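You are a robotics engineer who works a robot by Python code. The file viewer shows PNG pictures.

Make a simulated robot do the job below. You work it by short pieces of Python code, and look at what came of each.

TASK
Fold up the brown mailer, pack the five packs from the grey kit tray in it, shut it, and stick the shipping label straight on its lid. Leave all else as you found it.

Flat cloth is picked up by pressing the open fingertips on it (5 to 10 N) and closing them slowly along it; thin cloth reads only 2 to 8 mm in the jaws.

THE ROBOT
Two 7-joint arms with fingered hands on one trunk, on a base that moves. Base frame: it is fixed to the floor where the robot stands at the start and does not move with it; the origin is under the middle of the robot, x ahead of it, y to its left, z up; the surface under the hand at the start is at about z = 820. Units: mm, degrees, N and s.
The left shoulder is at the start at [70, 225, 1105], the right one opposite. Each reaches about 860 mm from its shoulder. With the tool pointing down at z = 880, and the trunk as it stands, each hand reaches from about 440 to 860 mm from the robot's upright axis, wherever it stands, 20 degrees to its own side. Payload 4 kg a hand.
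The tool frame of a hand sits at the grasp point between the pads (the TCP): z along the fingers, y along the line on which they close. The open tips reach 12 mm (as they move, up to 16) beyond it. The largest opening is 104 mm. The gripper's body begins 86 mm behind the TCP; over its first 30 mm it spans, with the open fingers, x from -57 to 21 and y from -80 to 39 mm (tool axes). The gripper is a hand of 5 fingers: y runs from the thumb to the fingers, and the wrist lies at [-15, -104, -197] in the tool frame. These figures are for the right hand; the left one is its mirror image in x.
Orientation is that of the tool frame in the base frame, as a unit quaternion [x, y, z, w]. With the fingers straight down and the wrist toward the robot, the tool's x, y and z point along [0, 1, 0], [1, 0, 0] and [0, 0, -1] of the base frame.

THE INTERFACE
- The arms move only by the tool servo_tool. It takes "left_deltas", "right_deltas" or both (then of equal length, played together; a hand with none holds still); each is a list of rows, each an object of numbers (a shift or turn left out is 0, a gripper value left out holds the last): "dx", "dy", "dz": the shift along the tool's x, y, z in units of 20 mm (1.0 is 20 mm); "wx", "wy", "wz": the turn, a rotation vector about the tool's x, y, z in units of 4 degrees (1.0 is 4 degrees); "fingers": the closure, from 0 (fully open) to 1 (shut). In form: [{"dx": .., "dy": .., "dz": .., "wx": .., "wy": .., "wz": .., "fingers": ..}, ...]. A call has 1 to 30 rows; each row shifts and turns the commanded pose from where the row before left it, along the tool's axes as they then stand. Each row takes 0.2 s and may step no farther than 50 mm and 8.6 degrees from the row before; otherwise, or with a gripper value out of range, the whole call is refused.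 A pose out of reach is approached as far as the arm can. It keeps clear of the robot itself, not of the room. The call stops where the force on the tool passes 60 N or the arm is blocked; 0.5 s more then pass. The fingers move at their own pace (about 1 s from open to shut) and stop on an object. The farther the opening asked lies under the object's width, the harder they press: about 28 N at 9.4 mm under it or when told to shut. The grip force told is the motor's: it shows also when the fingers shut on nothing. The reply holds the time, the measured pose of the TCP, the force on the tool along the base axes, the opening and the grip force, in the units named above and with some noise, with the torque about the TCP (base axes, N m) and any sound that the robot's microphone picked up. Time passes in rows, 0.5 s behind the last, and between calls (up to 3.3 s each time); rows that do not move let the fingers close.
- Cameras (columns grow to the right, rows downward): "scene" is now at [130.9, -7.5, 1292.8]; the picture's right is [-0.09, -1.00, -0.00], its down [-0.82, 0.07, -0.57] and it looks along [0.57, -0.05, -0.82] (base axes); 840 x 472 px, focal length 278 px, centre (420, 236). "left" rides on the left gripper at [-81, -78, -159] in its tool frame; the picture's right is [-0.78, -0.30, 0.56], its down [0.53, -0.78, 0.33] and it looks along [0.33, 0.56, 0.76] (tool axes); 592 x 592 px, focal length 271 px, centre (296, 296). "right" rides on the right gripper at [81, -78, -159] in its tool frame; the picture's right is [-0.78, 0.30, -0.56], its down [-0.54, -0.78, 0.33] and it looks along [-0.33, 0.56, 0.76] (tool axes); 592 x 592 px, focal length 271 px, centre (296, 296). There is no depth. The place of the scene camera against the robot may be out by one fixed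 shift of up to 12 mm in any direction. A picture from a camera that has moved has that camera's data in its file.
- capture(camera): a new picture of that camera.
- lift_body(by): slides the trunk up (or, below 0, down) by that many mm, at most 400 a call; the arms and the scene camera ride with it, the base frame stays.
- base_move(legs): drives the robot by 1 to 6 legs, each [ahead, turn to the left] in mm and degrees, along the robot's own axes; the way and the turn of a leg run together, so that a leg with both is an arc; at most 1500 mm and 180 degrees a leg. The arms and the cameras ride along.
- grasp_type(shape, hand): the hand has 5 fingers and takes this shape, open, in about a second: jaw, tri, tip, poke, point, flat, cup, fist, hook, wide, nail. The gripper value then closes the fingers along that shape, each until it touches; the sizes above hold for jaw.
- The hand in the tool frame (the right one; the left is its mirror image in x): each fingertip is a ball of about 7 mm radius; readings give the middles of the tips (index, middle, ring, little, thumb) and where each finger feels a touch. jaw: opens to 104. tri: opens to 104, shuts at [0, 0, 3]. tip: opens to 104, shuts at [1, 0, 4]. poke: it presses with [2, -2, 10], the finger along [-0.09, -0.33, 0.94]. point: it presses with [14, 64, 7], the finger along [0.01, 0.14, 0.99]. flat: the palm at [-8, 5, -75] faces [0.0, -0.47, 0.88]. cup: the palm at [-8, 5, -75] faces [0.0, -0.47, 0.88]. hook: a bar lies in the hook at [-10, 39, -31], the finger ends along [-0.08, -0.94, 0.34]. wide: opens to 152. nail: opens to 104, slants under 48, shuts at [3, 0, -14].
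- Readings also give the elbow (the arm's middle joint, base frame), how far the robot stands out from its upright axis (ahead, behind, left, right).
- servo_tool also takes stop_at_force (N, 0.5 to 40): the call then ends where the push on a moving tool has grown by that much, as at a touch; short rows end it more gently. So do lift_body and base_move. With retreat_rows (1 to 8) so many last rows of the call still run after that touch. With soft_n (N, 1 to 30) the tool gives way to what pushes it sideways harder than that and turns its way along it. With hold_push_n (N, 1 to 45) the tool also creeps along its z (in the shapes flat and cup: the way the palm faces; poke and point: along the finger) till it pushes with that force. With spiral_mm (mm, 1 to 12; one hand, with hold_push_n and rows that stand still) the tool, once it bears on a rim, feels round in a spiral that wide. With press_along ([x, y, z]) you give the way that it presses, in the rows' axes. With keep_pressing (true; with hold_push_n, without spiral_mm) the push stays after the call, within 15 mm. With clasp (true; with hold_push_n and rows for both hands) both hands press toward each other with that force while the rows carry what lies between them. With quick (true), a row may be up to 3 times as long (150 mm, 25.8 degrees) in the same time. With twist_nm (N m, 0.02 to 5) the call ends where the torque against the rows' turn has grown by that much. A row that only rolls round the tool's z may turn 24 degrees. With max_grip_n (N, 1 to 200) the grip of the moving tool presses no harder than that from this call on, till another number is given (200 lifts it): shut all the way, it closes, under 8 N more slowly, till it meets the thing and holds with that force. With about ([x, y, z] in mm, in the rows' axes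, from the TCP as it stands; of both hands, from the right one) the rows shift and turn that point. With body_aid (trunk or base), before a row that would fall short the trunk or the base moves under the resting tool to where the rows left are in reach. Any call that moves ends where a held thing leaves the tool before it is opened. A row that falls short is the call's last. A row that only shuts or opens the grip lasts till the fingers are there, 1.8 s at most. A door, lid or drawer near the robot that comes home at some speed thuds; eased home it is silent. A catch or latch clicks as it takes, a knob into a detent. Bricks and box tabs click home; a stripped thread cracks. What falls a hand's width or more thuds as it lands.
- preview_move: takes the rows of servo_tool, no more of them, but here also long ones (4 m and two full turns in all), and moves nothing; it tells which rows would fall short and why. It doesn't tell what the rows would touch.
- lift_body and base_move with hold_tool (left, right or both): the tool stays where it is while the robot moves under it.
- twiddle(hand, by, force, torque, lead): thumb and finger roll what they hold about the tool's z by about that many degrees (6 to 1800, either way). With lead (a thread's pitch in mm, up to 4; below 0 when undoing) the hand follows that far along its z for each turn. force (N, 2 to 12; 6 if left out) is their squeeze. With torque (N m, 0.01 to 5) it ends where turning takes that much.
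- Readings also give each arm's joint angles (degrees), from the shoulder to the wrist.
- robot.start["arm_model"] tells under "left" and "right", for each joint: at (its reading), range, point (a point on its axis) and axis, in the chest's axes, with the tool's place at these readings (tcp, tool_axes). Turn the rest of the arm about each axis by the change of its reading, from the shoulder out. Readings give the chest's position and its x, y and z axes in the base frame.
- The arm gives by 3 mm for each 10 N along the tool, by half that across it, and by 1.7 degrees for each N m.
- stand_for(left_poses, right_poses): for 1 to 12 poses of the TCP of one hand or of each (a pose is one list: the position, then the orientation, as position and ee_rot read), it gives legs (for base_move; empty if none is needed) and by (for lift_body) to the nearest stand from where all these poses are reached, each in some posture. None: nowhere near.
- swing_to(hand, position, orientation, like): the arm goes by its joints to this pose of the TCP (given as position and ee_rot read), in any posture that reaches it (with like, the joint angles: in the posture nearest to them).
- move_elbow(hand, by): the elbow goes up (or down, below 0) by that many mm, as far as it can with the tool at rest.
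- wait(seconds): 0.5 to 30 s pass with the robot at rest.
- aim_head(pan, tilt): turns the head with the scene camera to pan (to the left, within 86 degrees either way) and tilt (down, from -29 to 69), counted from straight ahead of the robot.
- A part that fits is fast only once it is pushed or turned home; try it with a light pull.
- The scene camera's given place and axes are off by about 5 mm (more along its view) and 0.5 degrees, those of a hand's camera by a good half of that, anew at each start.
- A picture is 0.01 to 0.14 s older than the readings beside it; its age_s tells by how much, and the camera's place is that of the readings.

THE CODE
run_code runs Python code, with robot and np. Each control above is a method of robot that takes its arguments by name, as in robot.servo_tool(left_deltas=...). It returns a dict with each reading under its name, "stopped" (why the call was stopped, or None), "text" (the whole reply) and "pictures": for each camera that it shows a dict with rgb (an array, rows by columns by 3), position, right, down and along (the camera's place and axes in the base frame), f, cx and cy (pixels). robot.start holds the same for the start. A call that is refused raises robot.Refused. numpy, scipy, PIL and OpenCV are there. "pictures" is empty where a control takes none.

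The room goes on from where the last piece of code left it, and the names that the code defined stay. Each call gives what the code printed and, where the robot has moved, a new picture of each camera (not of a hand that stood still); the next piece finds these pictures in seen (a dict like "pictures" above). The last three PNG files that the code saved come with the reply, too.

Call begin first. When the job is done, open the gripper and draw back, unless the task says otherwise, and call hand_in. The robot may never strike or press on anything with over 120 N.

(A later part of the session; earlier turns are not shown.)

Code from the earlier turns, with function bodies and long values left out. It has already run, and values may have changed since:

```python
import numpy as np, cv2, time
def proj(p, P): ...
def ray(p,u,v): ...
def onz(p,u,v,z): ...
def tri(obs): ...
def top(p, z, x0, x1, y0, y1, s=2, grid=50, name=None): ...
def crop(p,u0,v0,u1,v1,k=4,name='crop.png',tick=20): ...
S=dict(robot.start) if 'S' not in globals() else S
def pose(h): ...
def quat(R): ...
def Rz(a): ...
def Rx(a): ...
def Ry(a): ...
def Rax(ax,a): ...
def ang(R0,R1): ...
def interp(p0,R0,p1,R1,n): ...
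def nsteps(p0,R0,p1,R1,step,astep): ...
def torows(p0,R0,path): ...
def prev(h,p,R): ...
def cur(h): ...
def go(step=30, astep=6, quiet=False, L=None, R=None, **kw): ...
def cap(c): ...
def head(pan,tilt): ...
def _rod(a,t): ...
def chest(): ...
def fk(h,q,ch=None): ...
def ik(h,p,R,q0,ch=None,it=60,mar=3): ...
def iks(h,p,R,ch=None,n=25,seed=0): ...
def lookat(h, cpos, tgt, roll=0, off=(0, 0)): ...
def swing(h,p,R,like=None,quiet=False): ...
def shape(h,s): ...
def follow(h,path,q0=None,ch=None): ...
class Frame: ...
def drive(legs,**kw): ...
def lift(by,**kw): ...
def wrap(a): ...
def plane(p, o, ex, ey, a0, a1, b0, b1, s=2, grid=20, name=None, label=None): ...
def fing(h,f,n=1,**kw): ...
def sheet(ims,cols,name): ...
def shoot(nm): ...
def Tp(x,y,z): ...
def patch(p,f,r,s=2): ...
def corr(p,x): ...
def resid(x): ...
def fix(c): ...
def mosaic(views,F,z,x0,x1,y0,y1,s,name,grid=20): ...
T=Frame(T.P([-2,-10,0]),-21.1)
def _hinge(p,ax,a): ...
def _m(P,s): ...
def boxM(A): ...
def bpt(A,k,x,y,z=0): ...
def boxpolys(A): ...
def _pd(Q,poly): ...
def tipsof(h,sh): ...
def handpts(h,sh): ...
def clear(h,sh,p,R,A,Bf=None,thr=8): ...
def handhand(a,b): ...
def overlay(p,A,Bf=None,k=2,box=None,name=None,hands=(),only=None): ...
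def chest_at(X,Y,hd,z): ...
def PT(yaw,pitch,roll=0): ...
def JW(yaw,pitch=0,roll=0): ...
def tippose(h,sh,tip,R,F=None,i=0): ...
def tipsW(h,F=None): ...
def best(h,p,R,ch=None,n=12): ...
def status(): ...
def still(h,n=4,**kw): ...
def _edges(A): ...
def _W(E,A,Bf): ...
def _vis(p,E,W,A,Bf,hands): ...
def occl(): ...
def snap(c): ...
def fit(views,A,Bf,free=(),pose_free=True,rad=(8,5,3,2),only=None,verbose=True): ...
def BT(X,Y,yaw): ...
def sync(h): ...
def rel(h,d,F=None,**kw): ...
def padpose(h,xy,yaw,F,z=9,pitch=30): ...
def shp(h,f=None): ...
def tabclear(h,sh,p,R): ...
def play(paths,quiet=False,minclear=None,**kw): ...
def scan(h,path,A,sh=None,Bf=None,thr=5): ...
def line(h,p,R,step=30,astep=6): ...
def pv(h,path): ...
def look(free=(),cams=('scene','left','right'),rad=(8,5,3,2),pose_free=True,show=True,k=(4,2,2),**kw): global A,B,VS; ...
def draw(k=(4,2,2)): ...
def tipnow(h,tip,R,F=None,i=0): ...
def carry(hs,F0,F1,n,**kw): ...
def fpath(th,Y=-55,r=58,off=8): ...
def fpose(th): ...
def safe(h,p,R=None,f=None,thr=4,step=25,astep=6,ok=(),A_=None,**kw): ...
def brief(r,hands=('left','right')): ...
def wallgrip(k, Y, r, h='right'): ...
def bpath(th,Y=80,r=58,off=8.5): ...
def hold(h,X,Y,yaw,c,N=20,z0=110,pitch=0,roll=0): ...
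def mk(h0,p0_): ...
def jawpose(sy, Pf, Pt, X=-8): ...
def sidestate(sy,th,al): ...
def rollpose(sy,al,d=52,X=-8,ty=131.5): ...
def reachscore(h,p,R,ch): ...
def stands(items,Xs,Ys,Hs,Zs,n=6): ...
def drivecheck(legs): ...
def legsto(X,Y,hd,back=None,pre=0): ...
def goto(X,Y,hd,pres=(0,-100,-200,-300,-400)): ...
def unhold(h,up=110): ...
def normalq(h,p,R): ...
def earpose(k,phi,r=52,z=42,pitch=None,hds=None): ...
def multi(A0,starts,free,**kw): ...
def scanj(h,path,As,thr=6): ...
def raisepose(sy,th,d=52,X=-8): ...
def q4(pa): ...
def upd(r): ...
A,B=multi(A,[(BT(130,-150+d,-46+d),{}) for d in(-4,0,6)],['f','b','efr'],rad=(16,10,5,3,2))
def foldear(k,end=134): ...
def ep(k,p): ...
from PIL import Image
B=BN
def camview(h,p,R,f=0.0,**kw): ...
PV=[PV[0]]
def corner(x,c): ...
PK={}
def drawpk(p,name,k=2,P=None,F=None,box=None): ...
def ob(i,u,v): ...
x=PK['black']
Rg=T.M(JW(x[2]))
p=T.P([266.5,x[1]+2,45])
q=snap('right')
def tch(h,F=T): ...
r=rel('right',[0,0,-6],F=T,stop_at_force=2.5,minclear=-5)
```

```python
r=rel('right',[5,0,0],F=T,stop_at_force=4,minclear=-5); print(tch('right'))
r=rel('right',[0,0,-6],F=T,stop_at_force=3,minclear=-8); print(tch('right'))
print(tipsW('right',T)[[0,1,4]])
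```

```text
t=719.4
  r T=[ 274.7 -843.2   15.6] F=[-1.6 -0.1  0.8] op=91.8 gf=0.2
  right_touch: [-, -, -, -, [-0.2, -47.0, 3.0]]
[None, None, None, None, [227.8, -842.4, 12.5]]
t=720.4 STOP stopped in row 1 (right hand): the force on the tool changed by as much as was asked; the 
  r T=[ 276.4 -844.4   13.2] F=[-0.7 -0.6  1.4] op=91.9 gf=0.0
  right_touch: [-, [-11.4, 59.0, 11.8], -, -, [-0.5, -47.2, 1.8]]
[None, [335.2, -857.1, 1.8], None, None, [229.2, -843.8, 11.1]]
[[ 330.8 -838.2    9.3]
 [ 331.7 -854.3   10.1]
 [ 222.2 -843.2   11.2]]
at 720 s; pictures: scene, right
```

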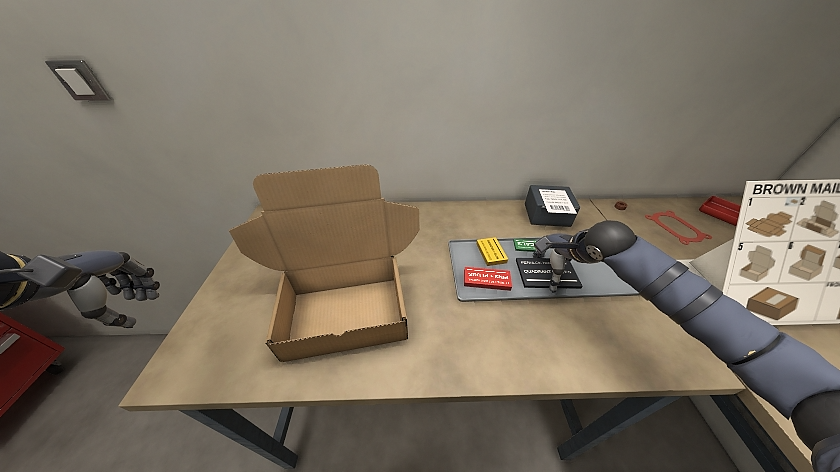

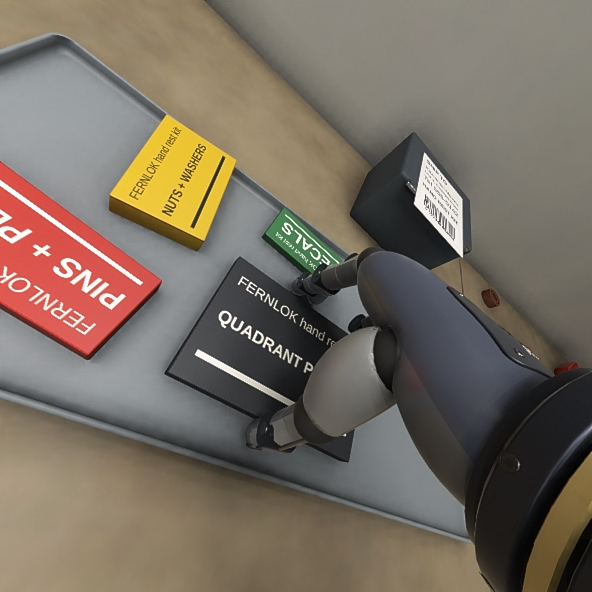

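```python
p,R=cur('right')
piv=p+R@np.array([0,55,10.])
Rn=T.M(JW(PK['black'][2],1.3)); pn=piv-Rn@np.array([0,55,10.])
print(T.ip(p),T.ip(pn))
r=go(R=(pn,Rn,0.07),minclear=-8,stop_at_force=4); print(tch('right'))
r=fing('right',1.0,3,max_grip_n=18,minclear=-8); print(tch('right')); print(tipsW('right',T)[[0,1,4]])
r=rel('right',[0,0,15],F=T,minclear=-8); 
r=robot.wait(seconds=1.0); upd(r); print(S['right_mean force'],S['right_ft_torque'],S['right_opening'],tch('right'))
```

```text
[ 276.4 -844.4   13.2] [ 276.2 -844.5   12.3]
t=721.1
  r T=[ 275.5 -844.9   13.7] F=[-1.2 -0.7  1.2] op=91.9 gf=0.0
  right_touch: [-, [-11.9, 58.7, 12.6], -, -, [-0.3, -49.4, 4.8]]
[None, [334.3, -857.8, 2.2], None, None, [226.2, -844.4, 8.0]]
t=722.2
  r T=[ 275.5 -844.5   13.9] F=[0.1 0.1 2.2] op=84.0 gf=17.9
  right_touch: [[9.4, 44.3, 4.3], [-9.5, 45.1, 5.4], -, -, [0.1, -48.4, 2.5]]
[[320.0, -835.8, 10.4], [320.5, -854.7, 9.3], None, None, [227.1, -843.6, 10.6]]
[[ 323.6 -836.    10.8]
 [ 323.1 -853.3   10.2]
 [ 224.2 -843.8   10.3]]
t=723.1
  r T=[ 273.2 -842.7   25.8] F=[ 0.5 -0.4 -3.3] op=83.9 gf=17.9
  right_touch: [[9.6, 43.8, 3.9], [-9.3, 43.5, 3.5], -, -, [0.7, -46.1, 1.8]]
[0.35, 0.15, -3.54] [-0.01, 0.01, -0.03] 83.9 [[318.5, -834.1, 22.9], [316.0, -851.5, 22.3], None, None, [227.4, -842.3, 23.3]]
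at 724 s; pictures: scene, right
```

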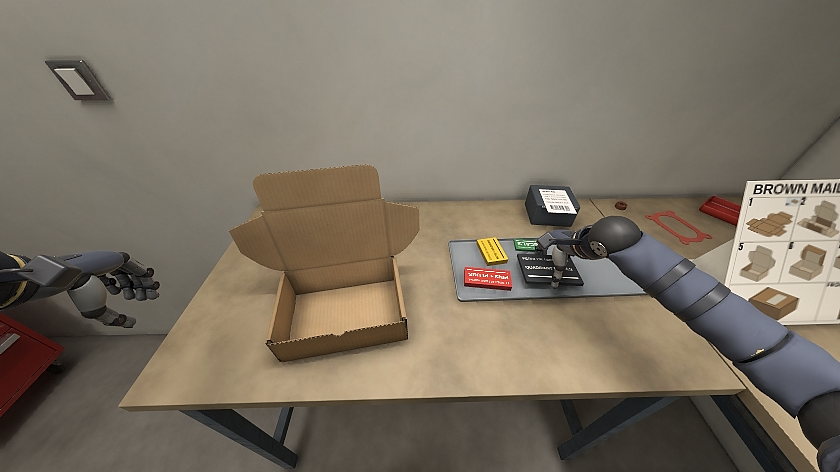

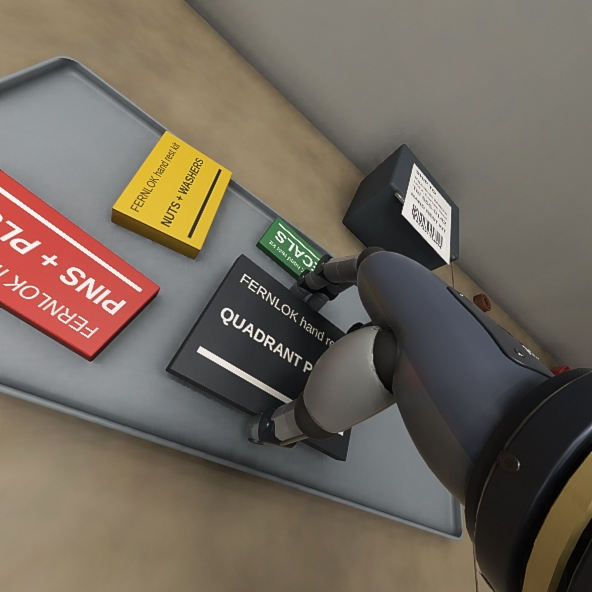

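```python
q0=snap('right')
r=robot.wait(seconds=4.0); upd(r); print(S['right_mean force'],S['right_opening'],S['right_touch'])
q1=snap('right')
a=Image.fromarray(q0['rgb']).crop((150,230,370,480)).resize((660,750),Image.LANCZOS); b=Image.fromarray(q1['rgb']).crop((150,230,370,480)).resize((660,750),Image.LANCZOS)
im=Image.new('RGB',(1320,750)); im.paste(a,(0,0)); im.paste(b,(660,0)); im.save('a.png')
look(free=['f','b'],show=False,cams=('scene','left'),rad=(4,3,2))
for (X_,Y_,Z_,yw) in [(5,28,14,90),(-15,28,130,90),(5,0,14,0),(8,-60,14,90)]:
    p=B.P([X_,Y_,Z_]); R=B.M(JW(yw,1.3)); print(best('right',p,R), clear('right','jaw',p,R,A,B,thr=15))
```

```text
[-0.19, -0.06, -3.53] 83.5 [[9.5, 44.2, 4.7], [-8.9, 43.7, 3.2], None, None, [-0.8, -46.5, 2.3]]
fit T [ 166.2 -366.6] yaw 9.4 {'f': (86.8, 51), 'b': (87.4, 28)} n 378 inl 0.85
(17, [91, -6, -117, 66, -44, 36, 127], 'el', [76, -699, 335]) [('floor', 'thumbT', 2), ('il', 'middle2', 12), ('table', 'thumbT', 3)]
(23, [99, 0, -104, 78, -56, 45, 143], 'el', [76, -734, 384]) []
(13, [66, -4, -89, 88, -151, 86, -98], 'el', [50, -709, 208]) [('floor', 'thumbT', 2), ('b', 'middle2', 2), ('lid', 'middle1', 15), ('table', 'thumbT', 3)]
(30, [57, 7, -63, 75, 79, -72, -46], 'el', [30, -775, 169]) [('floor', 'thumbT', 2), ('efr', 'thumb3', 5), ('ebr', 'thumbT', -7), ('sr', 'thumbT', -6), ('rr', 'thumb1', 5), ('ir', 'thumb3', -8), ('table', 'thumbT', 3)]
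at 728 s; pictures: scene, a.png
```

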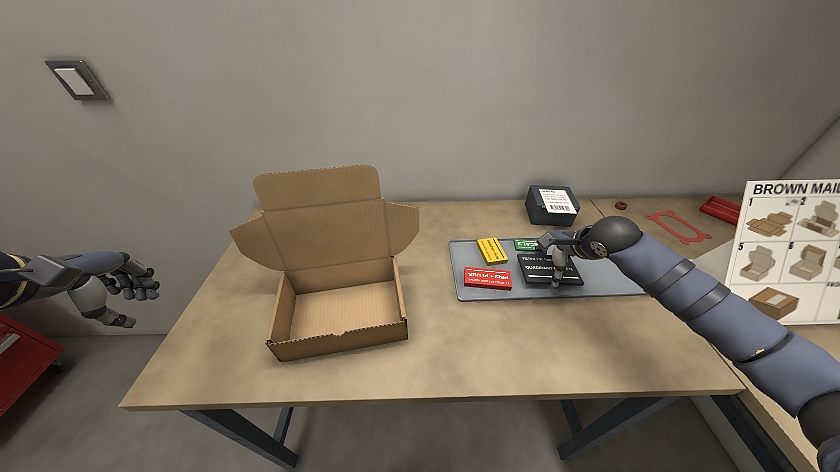

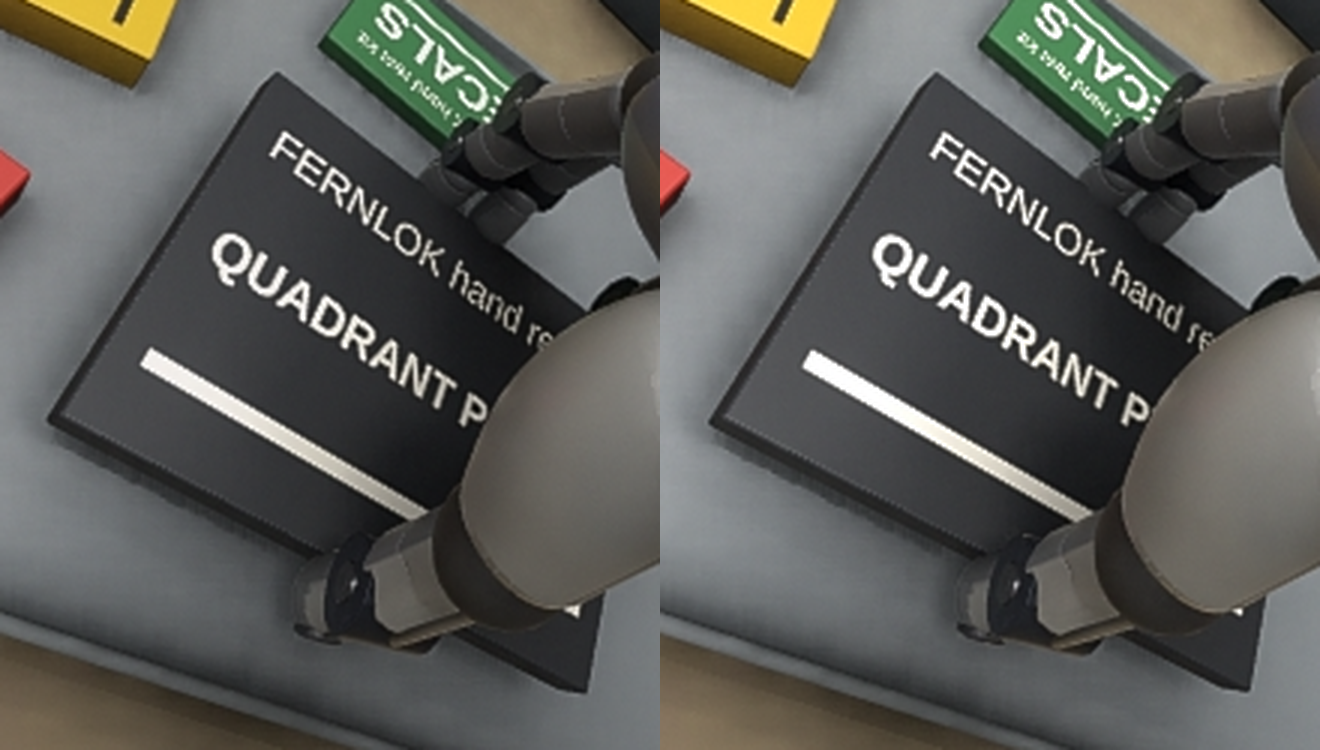

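```python
def poly(h,wps,step=25,astep=5,start=None):
    p0,R0=start or cur(h); out=[]
    for w in wps:
        p1,R1=w[0],w[1]
        n=max(1,int(np.ceil(max(np.linalg.norm(p1-p0)/step,ang(R0,R1)/astep))))
        seg=interp(p0,R0,p1,R1,n)
        out+=[(s[0],s[1])+tuple(w[2:]) for s in seg]; p0,R0=p1,R1
    return out
pt=1.3
wps=[(T.P([265,-842,55]),T.M(JW(-1,pt))),(T.P([175,-690,60]),T.M(JW(50,pt))),(B.P([-15,-225,115]),B.M(JW(90,pt))),(B.P([-12,28,115]),B.M(JW(90,pt)))]
path=poly('right',wps); print(len(path))
fo=follow('right',path+poly('right',[(B.P([5,28,14]),B.M(JW(90,pt)))],start=wps[-1]))
print(fo if not isinstance(fo,list) else [f for f in fo[::4]])
pv('right',wps+[(B.P([5,28,14]),B.M(JW(90,pt)))])
print(robot.start['arm_model']['right']['range'])
```

```text
34
(np.float64(0.5044355360763572), np.float64(18.36107808354682), array([ 59.8,  -4.6, -68.1,  66.3,  77. , -67.5, -41.6]), array([[ -87.6,   -5.6, 1160.6],
       [-114.3,  -70.4, 1160.6],
       [ -32.3,  -95.4, 1110.9],
       [ 168.2, -137.7, 1002.3],
       [ 254.9,  -85.4, 1003. ],
       [ 414.9,   49.1, 1030.2],
       [ 421.8,   82.5,  987. ]]))
preview right OK
[[-66.0, 170.0], [-23.0, 147.0], [-147.0, 147.0], [2.0, 144.0], [-164.0, 164.0], [-115.0, 115.0], [-172.0, 172.0]]
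at 728 s; pictures: scene
```

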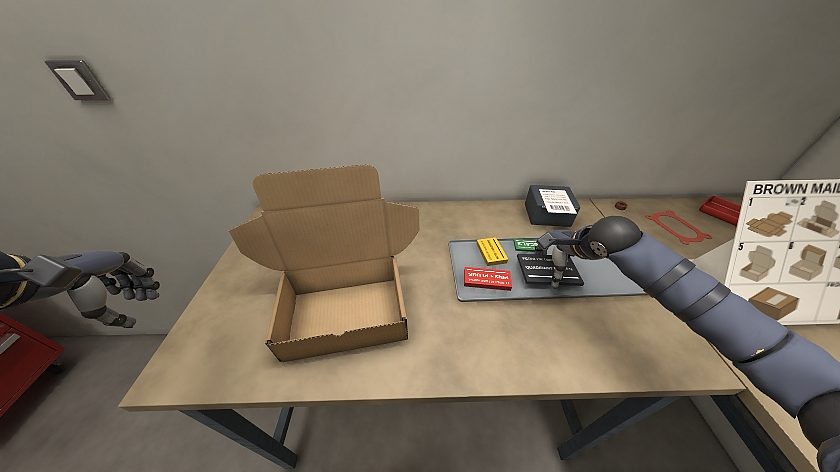

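```python
r=play({'right':path[:17]},minclear=-8)
print(S['right_opening'],S['right_wrist_force'])
if S['right_opening']>80:
    r=play({'right':path[17:]})
r=robot.wait(seconds=0.5); upd(r); status()
print(B.ip(pose('right')[0]),S['right_opening'],S['right_mean force'])
look(free=[],show=True,rad=(4,3,2))
```

```text
t=732.0
  r T=[ 177.8 -649.8   84.8] F=[-0.2  1.  -3. ] op=83.7 gf=18.3
  right_touch: [[9.2, 44.5, 4.0], [-8.8, 43.9, 3.6], -, -, [-1.0, -45.6, 2.6]]
83.7 [0.2, 1.0, -3.0]
t=736.2
  r T=[ 148.4 -339.9  118.7] F=[ 0.1 -0.4 -2.9] op=84.2 gf=18.5
  right_touch: [[9.4, 42.9, 3.7], [-9.3, 42.7, 4.8], -, -, [0.1, -45.8, 2.0]]
robot T [-317.6 -521. ] -1.1 chest z 1160.6
  left T [ 83.1 -91.5 170.6] q [88.4, 106.5, -82.1, 130.1, 74.8, -62.9, 34.0] el [-309.3   25.3  342.5] jaw
  right T [ 148.  -340.1  118.9] q [69.5, -2.7, -66.5, 76.3, 82.4, -73.9, -30.1] el [  61.4 -722.9  232.1] tri
[-13.6  29.2 118.9] 84.2 [0.06, 0.08, -3.54]
fit T [ 165.  -366.1] yaw 9.2 {} n 441 inl 0.75
at 737 s; pictures: scene, right, a.png, b.png, c.png
```

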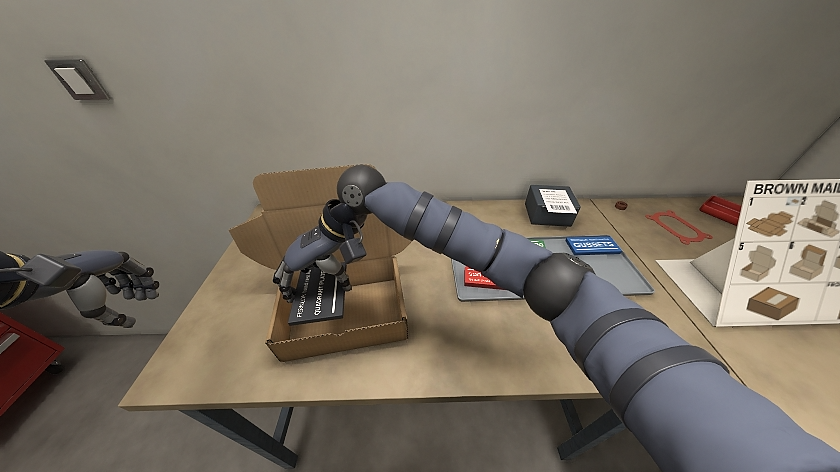

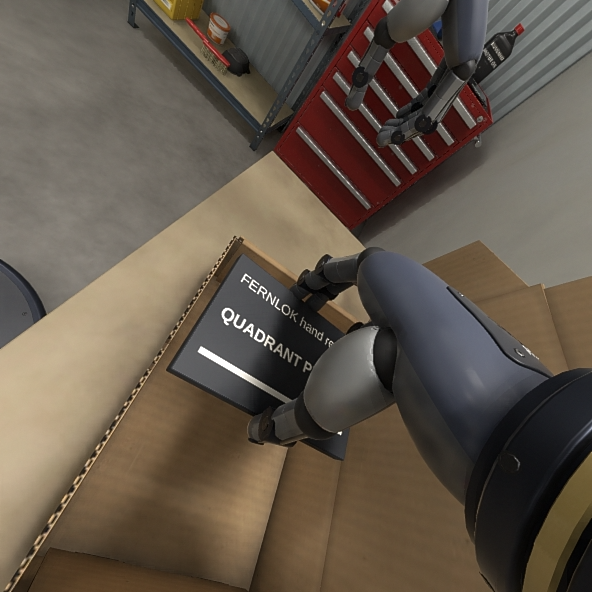

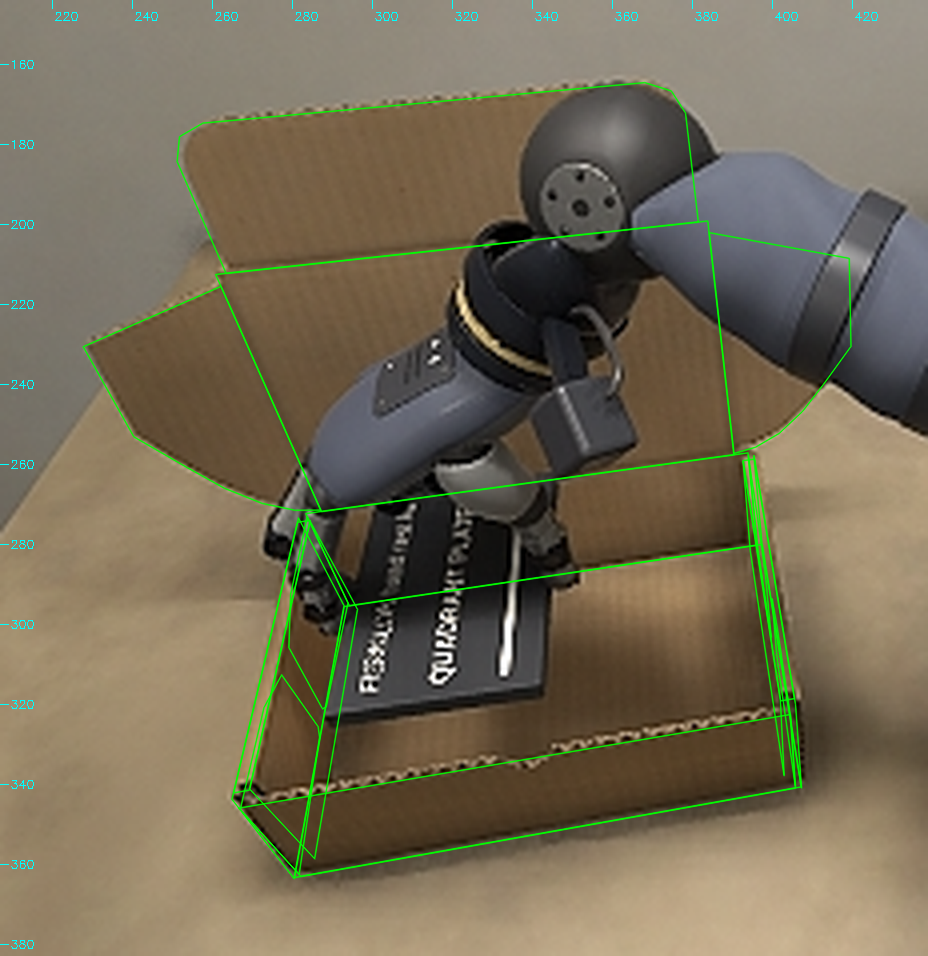

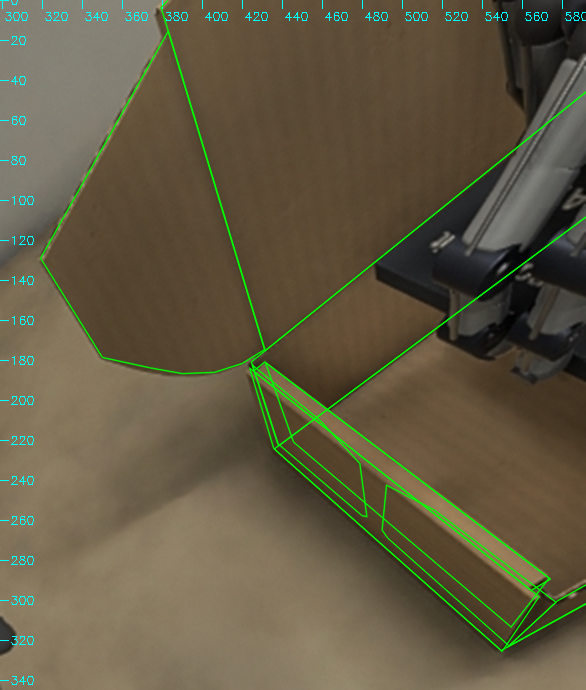

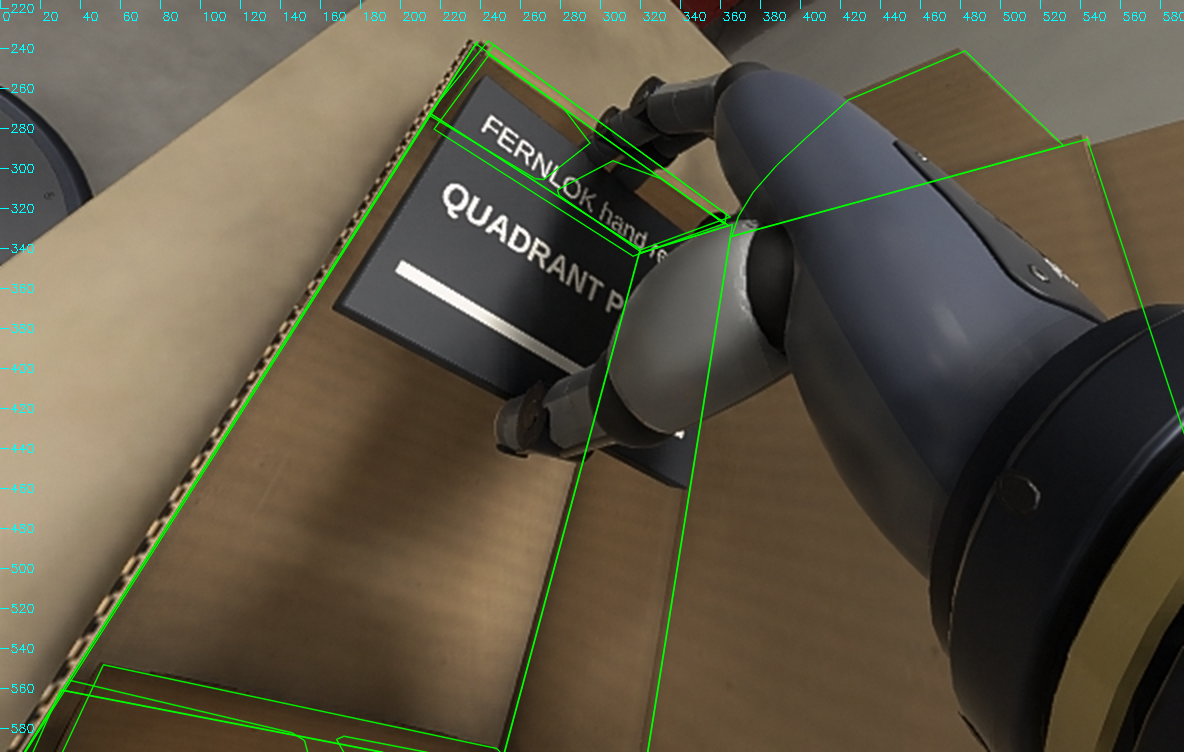

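```python
q=snap('right'); zt=pose('right')[0][2]-2.5
cs=[B.ip(onz(q,u,v,zt)) for u,v in [(243,253.5),(166,369.5),(346,460)]]
print(np.array(cs))
```

```text
[[-77.3  75.5 116.4]
 [-81.1 -16.3 116.4]
 [ 49.1 -18.7 116.4]]
at 737 s; pictures: none, as the robot has not moved
```

```python
Rp=B.M(JW(91.5,1.3))
r=go(R=(B.P([5,31,100]),Rp),step=15)
r=go(R=(B.P([5,31,60]),Rp),step=15,stop_at_force=3)
print(B.ip(pose('right')[0]))
if not r['stopped']:
    r=go(R=(B.P([6,31,24]),Rp),step=15,stop_at_force=3)
    print(B.ip(pose('right')[0]))
if not r['stopped']:
    r=go(R=(B.P([6,31,10]),Rp),step=3,stop_at_force=3.5,minclear=-8)
    print(B.ip(pose('right')[0]))
r=robot.wait(seconds=0.5); upd(r); print(S['right_mean force'],tch('right',B))
```

```text
t=737.6
  r T=[ 160.7 -335.9  103.1] F=[ 0.4  0.4 -3.4] op=84.2 gf=18.5
  right_touch: [[8.6, 44.0, 4.2], [-9.0, 43.0, 3.6], -, -, [0.0, -45.6, 1.3]]
t=739.5
  r T=[ 160.7 -335.4   64.6] F=[ 0.4 -0.2 -4.1] op=83.1 gf=17.9
  right_touch: [[9.0, 44.3, 4.1], [-7.7, 43.0, 3.1], -, -, [0.8, -45.7, 2.5]]
[ 0.7 31.  64.6]
t=741.3
  r T=[ 161.6 -334.8   28.8] F=[ 0.1 -0.4 -4.1] op=82.7 gf=18.1
  right_touch: [[8.7, 43.3, 3.7], [-7.3, 43.6, 2.9], -, -, [0.2, -46.9, 2.3]]
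[ 1.6 31.4 28.8]
t=742.8
  r T=[ 161.6 -335.4   13.3] F=[-0.2  0.  -3.5] op=82.7 gf=17.6
  right_touch: [[9.0, 43.9, 3.9], [-8.2, 42.7, 2.7], -, -, [0.2, -46.1, 2.2]]
[ 1.5 30.9 13.3]
[-0.11, -0.6, -2.8] [[-9.1, 74.3, 10.7], [8.7, 73.5, 11.8], None, None, [2.2, -15.2, 11.0]]
at 743 s; pictures: scene, right
```

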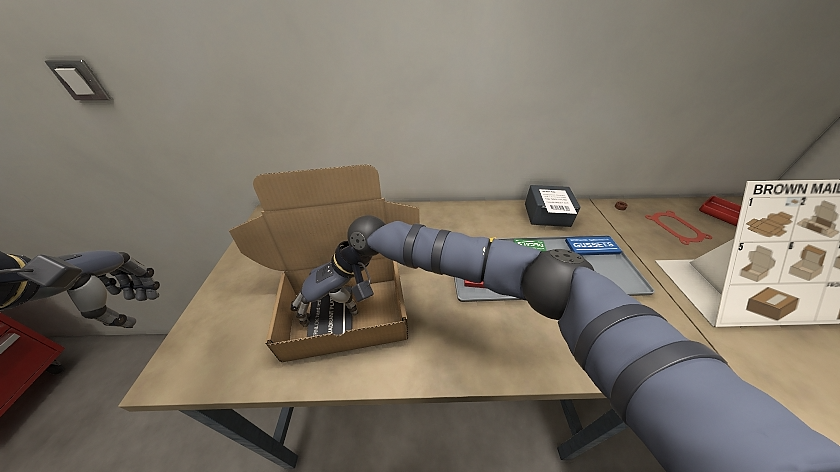

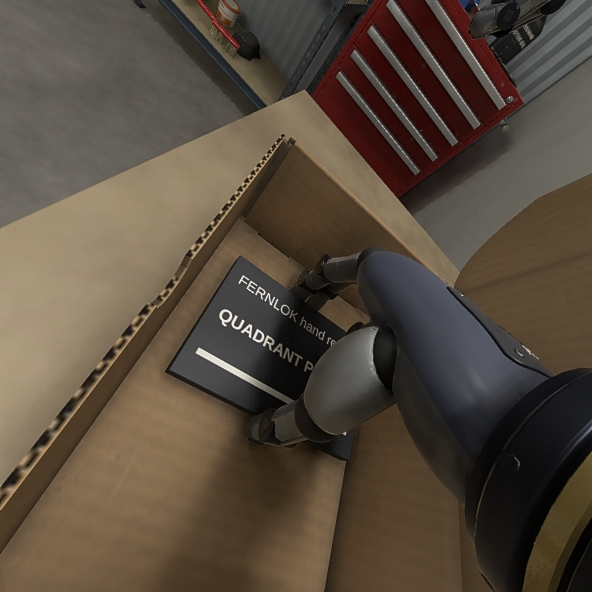

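```python
sync('right')
q=snap('right')
top(B.cam(q),2.5,-100,100,-60,130,5,10,'a.png')
zt=pose('right')[0][2]-2.5
print(np.array([B.ip(onz(q,u,v,zt)) for u,v in [(240,256),(166,369.5),(346,461)]]))
```

```text
[[-62.5  73.9  11. ]
 [-64.  -14.8  11. ]
 [ 67.2 -15.6  11. ]]
at 744 s; pictures: scene, a.png
```

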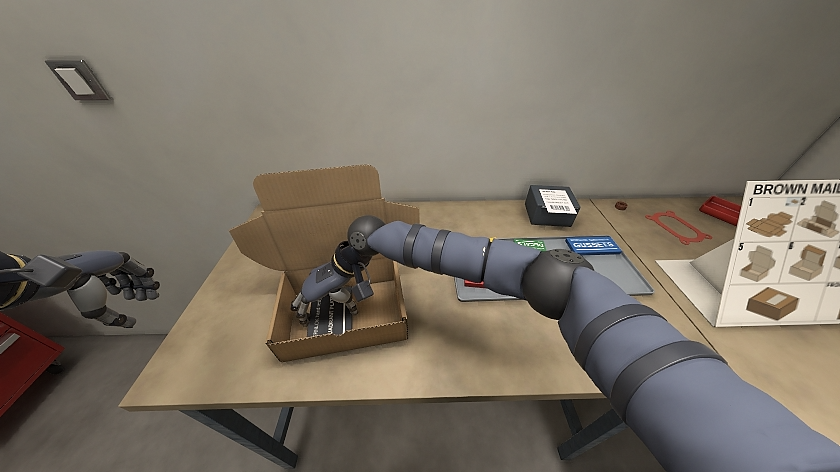

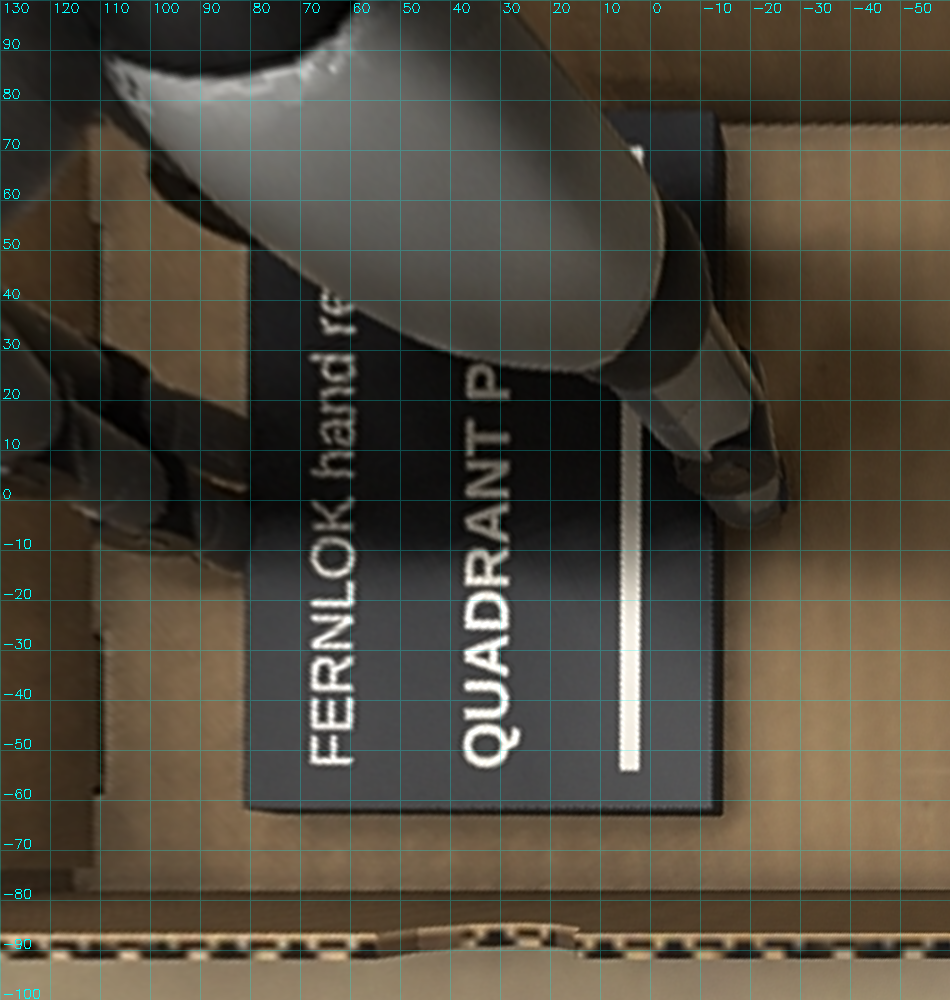

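```python
r=rel('right',[0,0,-1.5],F=B,minclear=-8)
r=fing('right',0.06,2,minclear=-8)
r=rel('right',[0,0,30],F=B,minclear=-8,stop_at_force=4)
sync('right')
wps=[(B.P([-5,28,115]),B.M(JW(90,1.3)),0.06),(B.P([-15,-225,115]),B.M(JW(90,1.3)),0.06),(T.P([200,-760,100]),T.M(JW(30,1.3)),0.2),(T.P([340,-1000,60]),T.M(JW(0.5,1.3)),0.2)]
path=poly('right',wps,step=35,astep=6.5); print(len(path))
pv('right',[w[:2] for w in wps])
r=play({'right':path})
r=robot.wait(seconds=0.5); upd(r); status()
print(tipsW('right',T)[[0,1,4]],S['right_opening'])
q=snap('right'); drawpk(q,'a.png',2)
```

```text
t=744.3
  r T=[ 162.  -335.9   13.2] F=[-0.9 -0.  -1.5] op=82.7 gf=18.4
  right_touch: [[8.9, 44.4, 4.1], [-7.7, 43.9, 4.0], -, -, [0.0, -46.1, 2.4]]
t=746.0
  r T=[ 162.1 -335.5   12.3] F=[-0.1  0.3  0.6] op=98.1 gf=5.2
  right_touch: [-, [-11.8, 59.5, 12.4], -, -, -]
t=746.9 STOP stopped in row 1 (right hand): the held thing left the tool; the commanded pose is now the
  r T=[ 161.  -336.2   17.4] F=[-0.4  0.8 -0.3] op=98.2 gf=0.0
31
preview right OK
t=754.7
  r T=[ 338.8 -997.8   62.1] F=[-0.1  0.9  0.5] op=83.0 gf=0.0
robot T [-317.6 -521. ] -1.1 chest z 1161.2
  left T [ 83.8 -91.6 172.1] q [88.5, 106.6, -82.5, 130.1, 74.5, -62.7, 34.1] el [-310.3   28.5  346.4] jaw
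  right T [ 338.4 -997.7   62.1] q [73.0, 59.3, -77.6, 66.7, 78.6, -46.1, 7.0] el [  -79.3 -1022.4   291.8] tri
[[  387.5  -988.7    59.9]
 [  388.2 -1004.8    58.9]
 [  289.6  -997.1    57. ]] 83.0
at 755 s; pictures: scene, right, a.png
```

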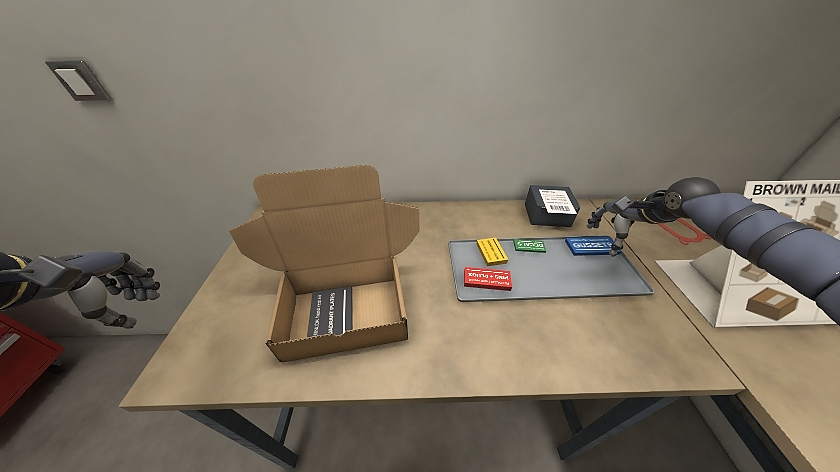

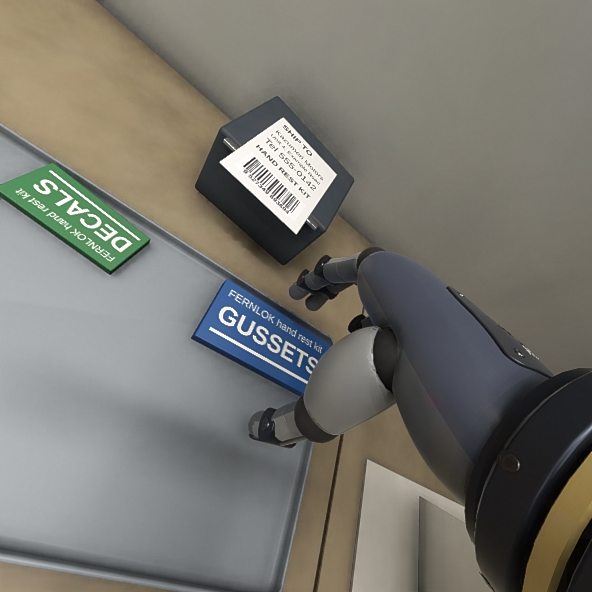

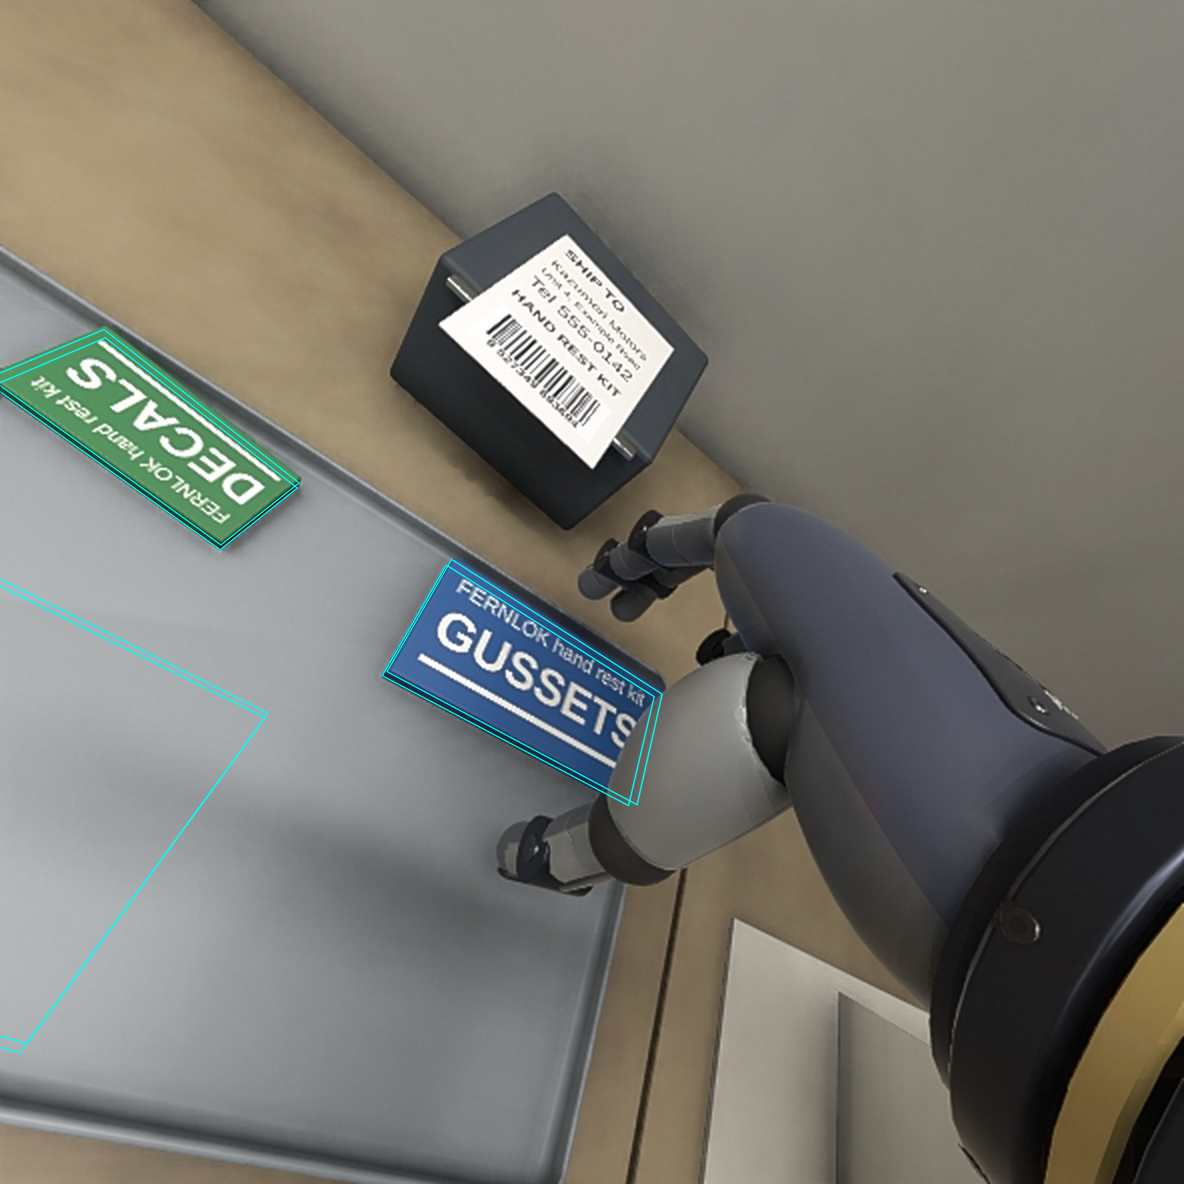

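```python
PV.append(q); del PK['black']
sync('right')
Rg=T.M(JW(0.5,1.3))
r=go(R=(T.P([344.5,-1002.5,30]),Rg,0.2),step=10)
print(tipsW('right',T)[[0,1,4]])
r=rel('right',[0,0,-14],F=T,stop_at_force=2.5,minclear=-8); print(tch('right'))
print(tipsW('right',T)[[0,1,4]])
```

```text
t=756.9
  r T=[  346.4 -1004.3    29.7] F=[ 0.2 -0.7 -0.2] op=83.0 gf=0.0
[[  395.5  -995.3    27.4]
 [  396.2 -1011.4    26.4]
 [  297.6 -1003.7    24.7]]
t=758.2 STOP stopped in row 1 (right hand): the force on the tool changed by as much as was asked; the 
  r T=[  345.9 -1004.     22. ] F=[ 1.8 -0.3  1.7] op=82.4 gf=0.0
  right_touch: [[9.2, 46.2, 9.0], [-8.1, 45.3, 8.9], -, -, -]
[[392.2, -994.4, 13.9], [391.5, -1011.7, 14.0], None, None, None]
[[  395.   -994.9    19.4]
 [  396.5 -1011.     19.6]
 [  297.1 -1003.5    17.3]]
at 758 s; pictures: scene, right
```

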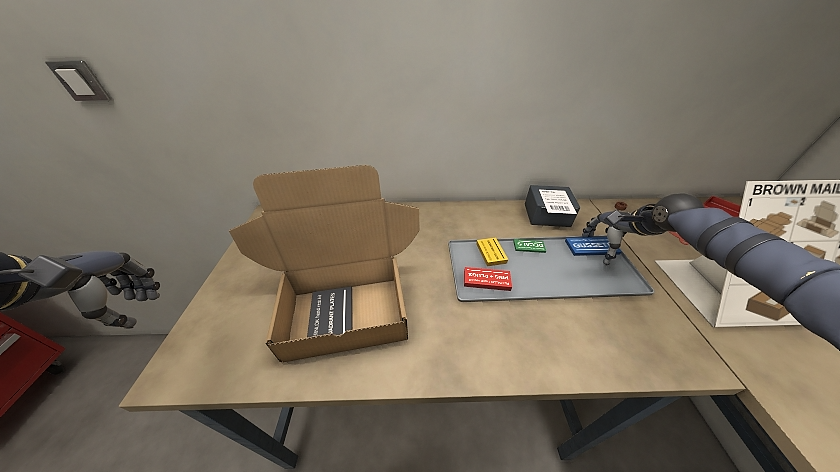

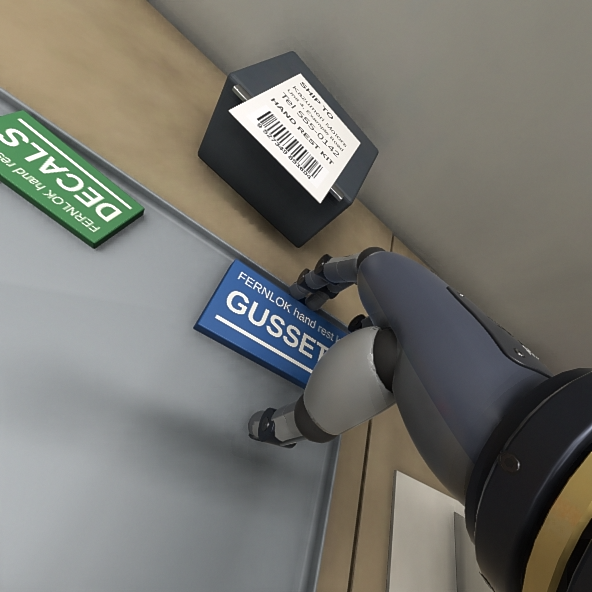

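```python
r=rel('right',[-8,0,-4],F=T,stop_at_force=4,minclear=-8); print(tch('right'))
r=rel('right',[-10,0,-2],F=T,stop_at_force=4,minclear=-8); print(tch('right'))
print(tipsW('right',T)[[0,1,4]])
```

```text
t=758.9
  r T=[  337.9 -1004.8    22.1] F=[ 2.  -0.4  4.4] op=83.2 gf=0.2
  right_touch: [[9.3, 46.9, 8.3], [-9.0, 46.4, 8.4], -, -, -]
[[384.9, -995.1, 15.0], [384.5, -1013.4, 14.9], None, None, None]
t=759.8
  r T=[  329.3 -1002.3    21.6] F=[ 2.1 -0.6  5.1] op=82.7 gf=0.0
  right_touch: [[8.1, 46.5, 8.6], [-8.8, 45.6, 7.9], -, -, -]
[[376.0, -993.8, 14.6], [375.2, -1010.7, 15.3], None, None, None]
[[  378.1  -994.2    19.8]
 [  377.6 -1011.     19.7]
 [  280.5 -1001.7    16.1]]
at 760 s; pictures: scene, right
```

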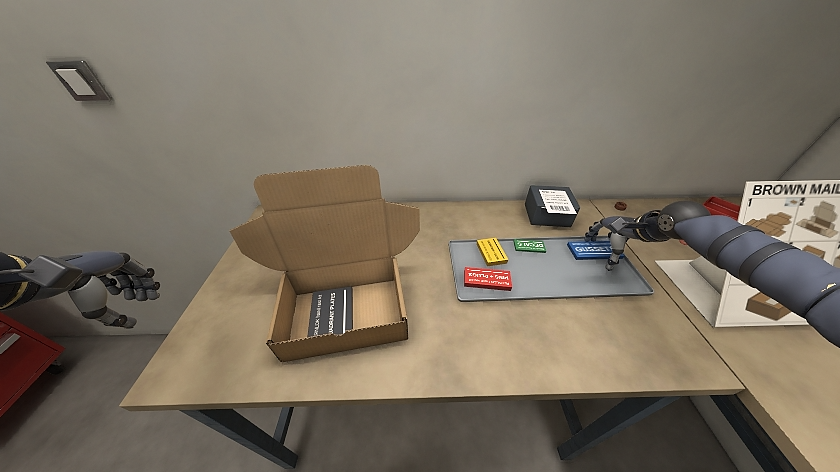

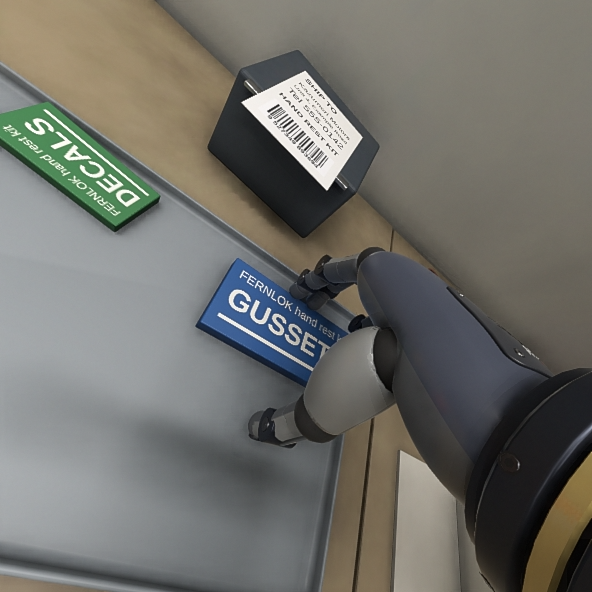

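```python
r=rel('right',[-12,12,0],F=T,stop_at_force=4,minclear=-8); print(tch('right'))
r=rel('right',[0,0,20],F=T,minclear=-8)
sync('right')
r=go(R=(T.P([335,-990,40]),Rg,0.3),step=10)
r=robot.wait(seconds=0.5); upd(r)
q=snap('right'); print(tipsW('right',T)[[0,1,4]],S['right_opening'])
top(T.cam(q),14,280,410,-1080,-900,6,10,'a.png')
```

```text
t=761.1
  r T=[ 314.7 -992.8   15.7] F=[ 1.7 -0.4  1.3] op=82.0 gf=0.0
  right_touch: [-, [-8.0, 40.0, 4.2], -, -, -]
[None, [354.8, -1000.6, 12.3], None, None, None]
t=762.0
  r T=[ 316.9 -993.    37.5] F=[-0.5  0.9  0.1] op=80.9 gf=0.1
t=763.3
  r T=[ 334.4 -988.    38.6] F=[0.2 0.3 0.2] op=68.2 gf=0.0
[[ 377.2 -978.5   35.5]
 [ 376.9 -997.    35.3]
 [ 289.8 -988.2   34.5]] 72.7
at 764 s; pictures: scene, right, a.png
```

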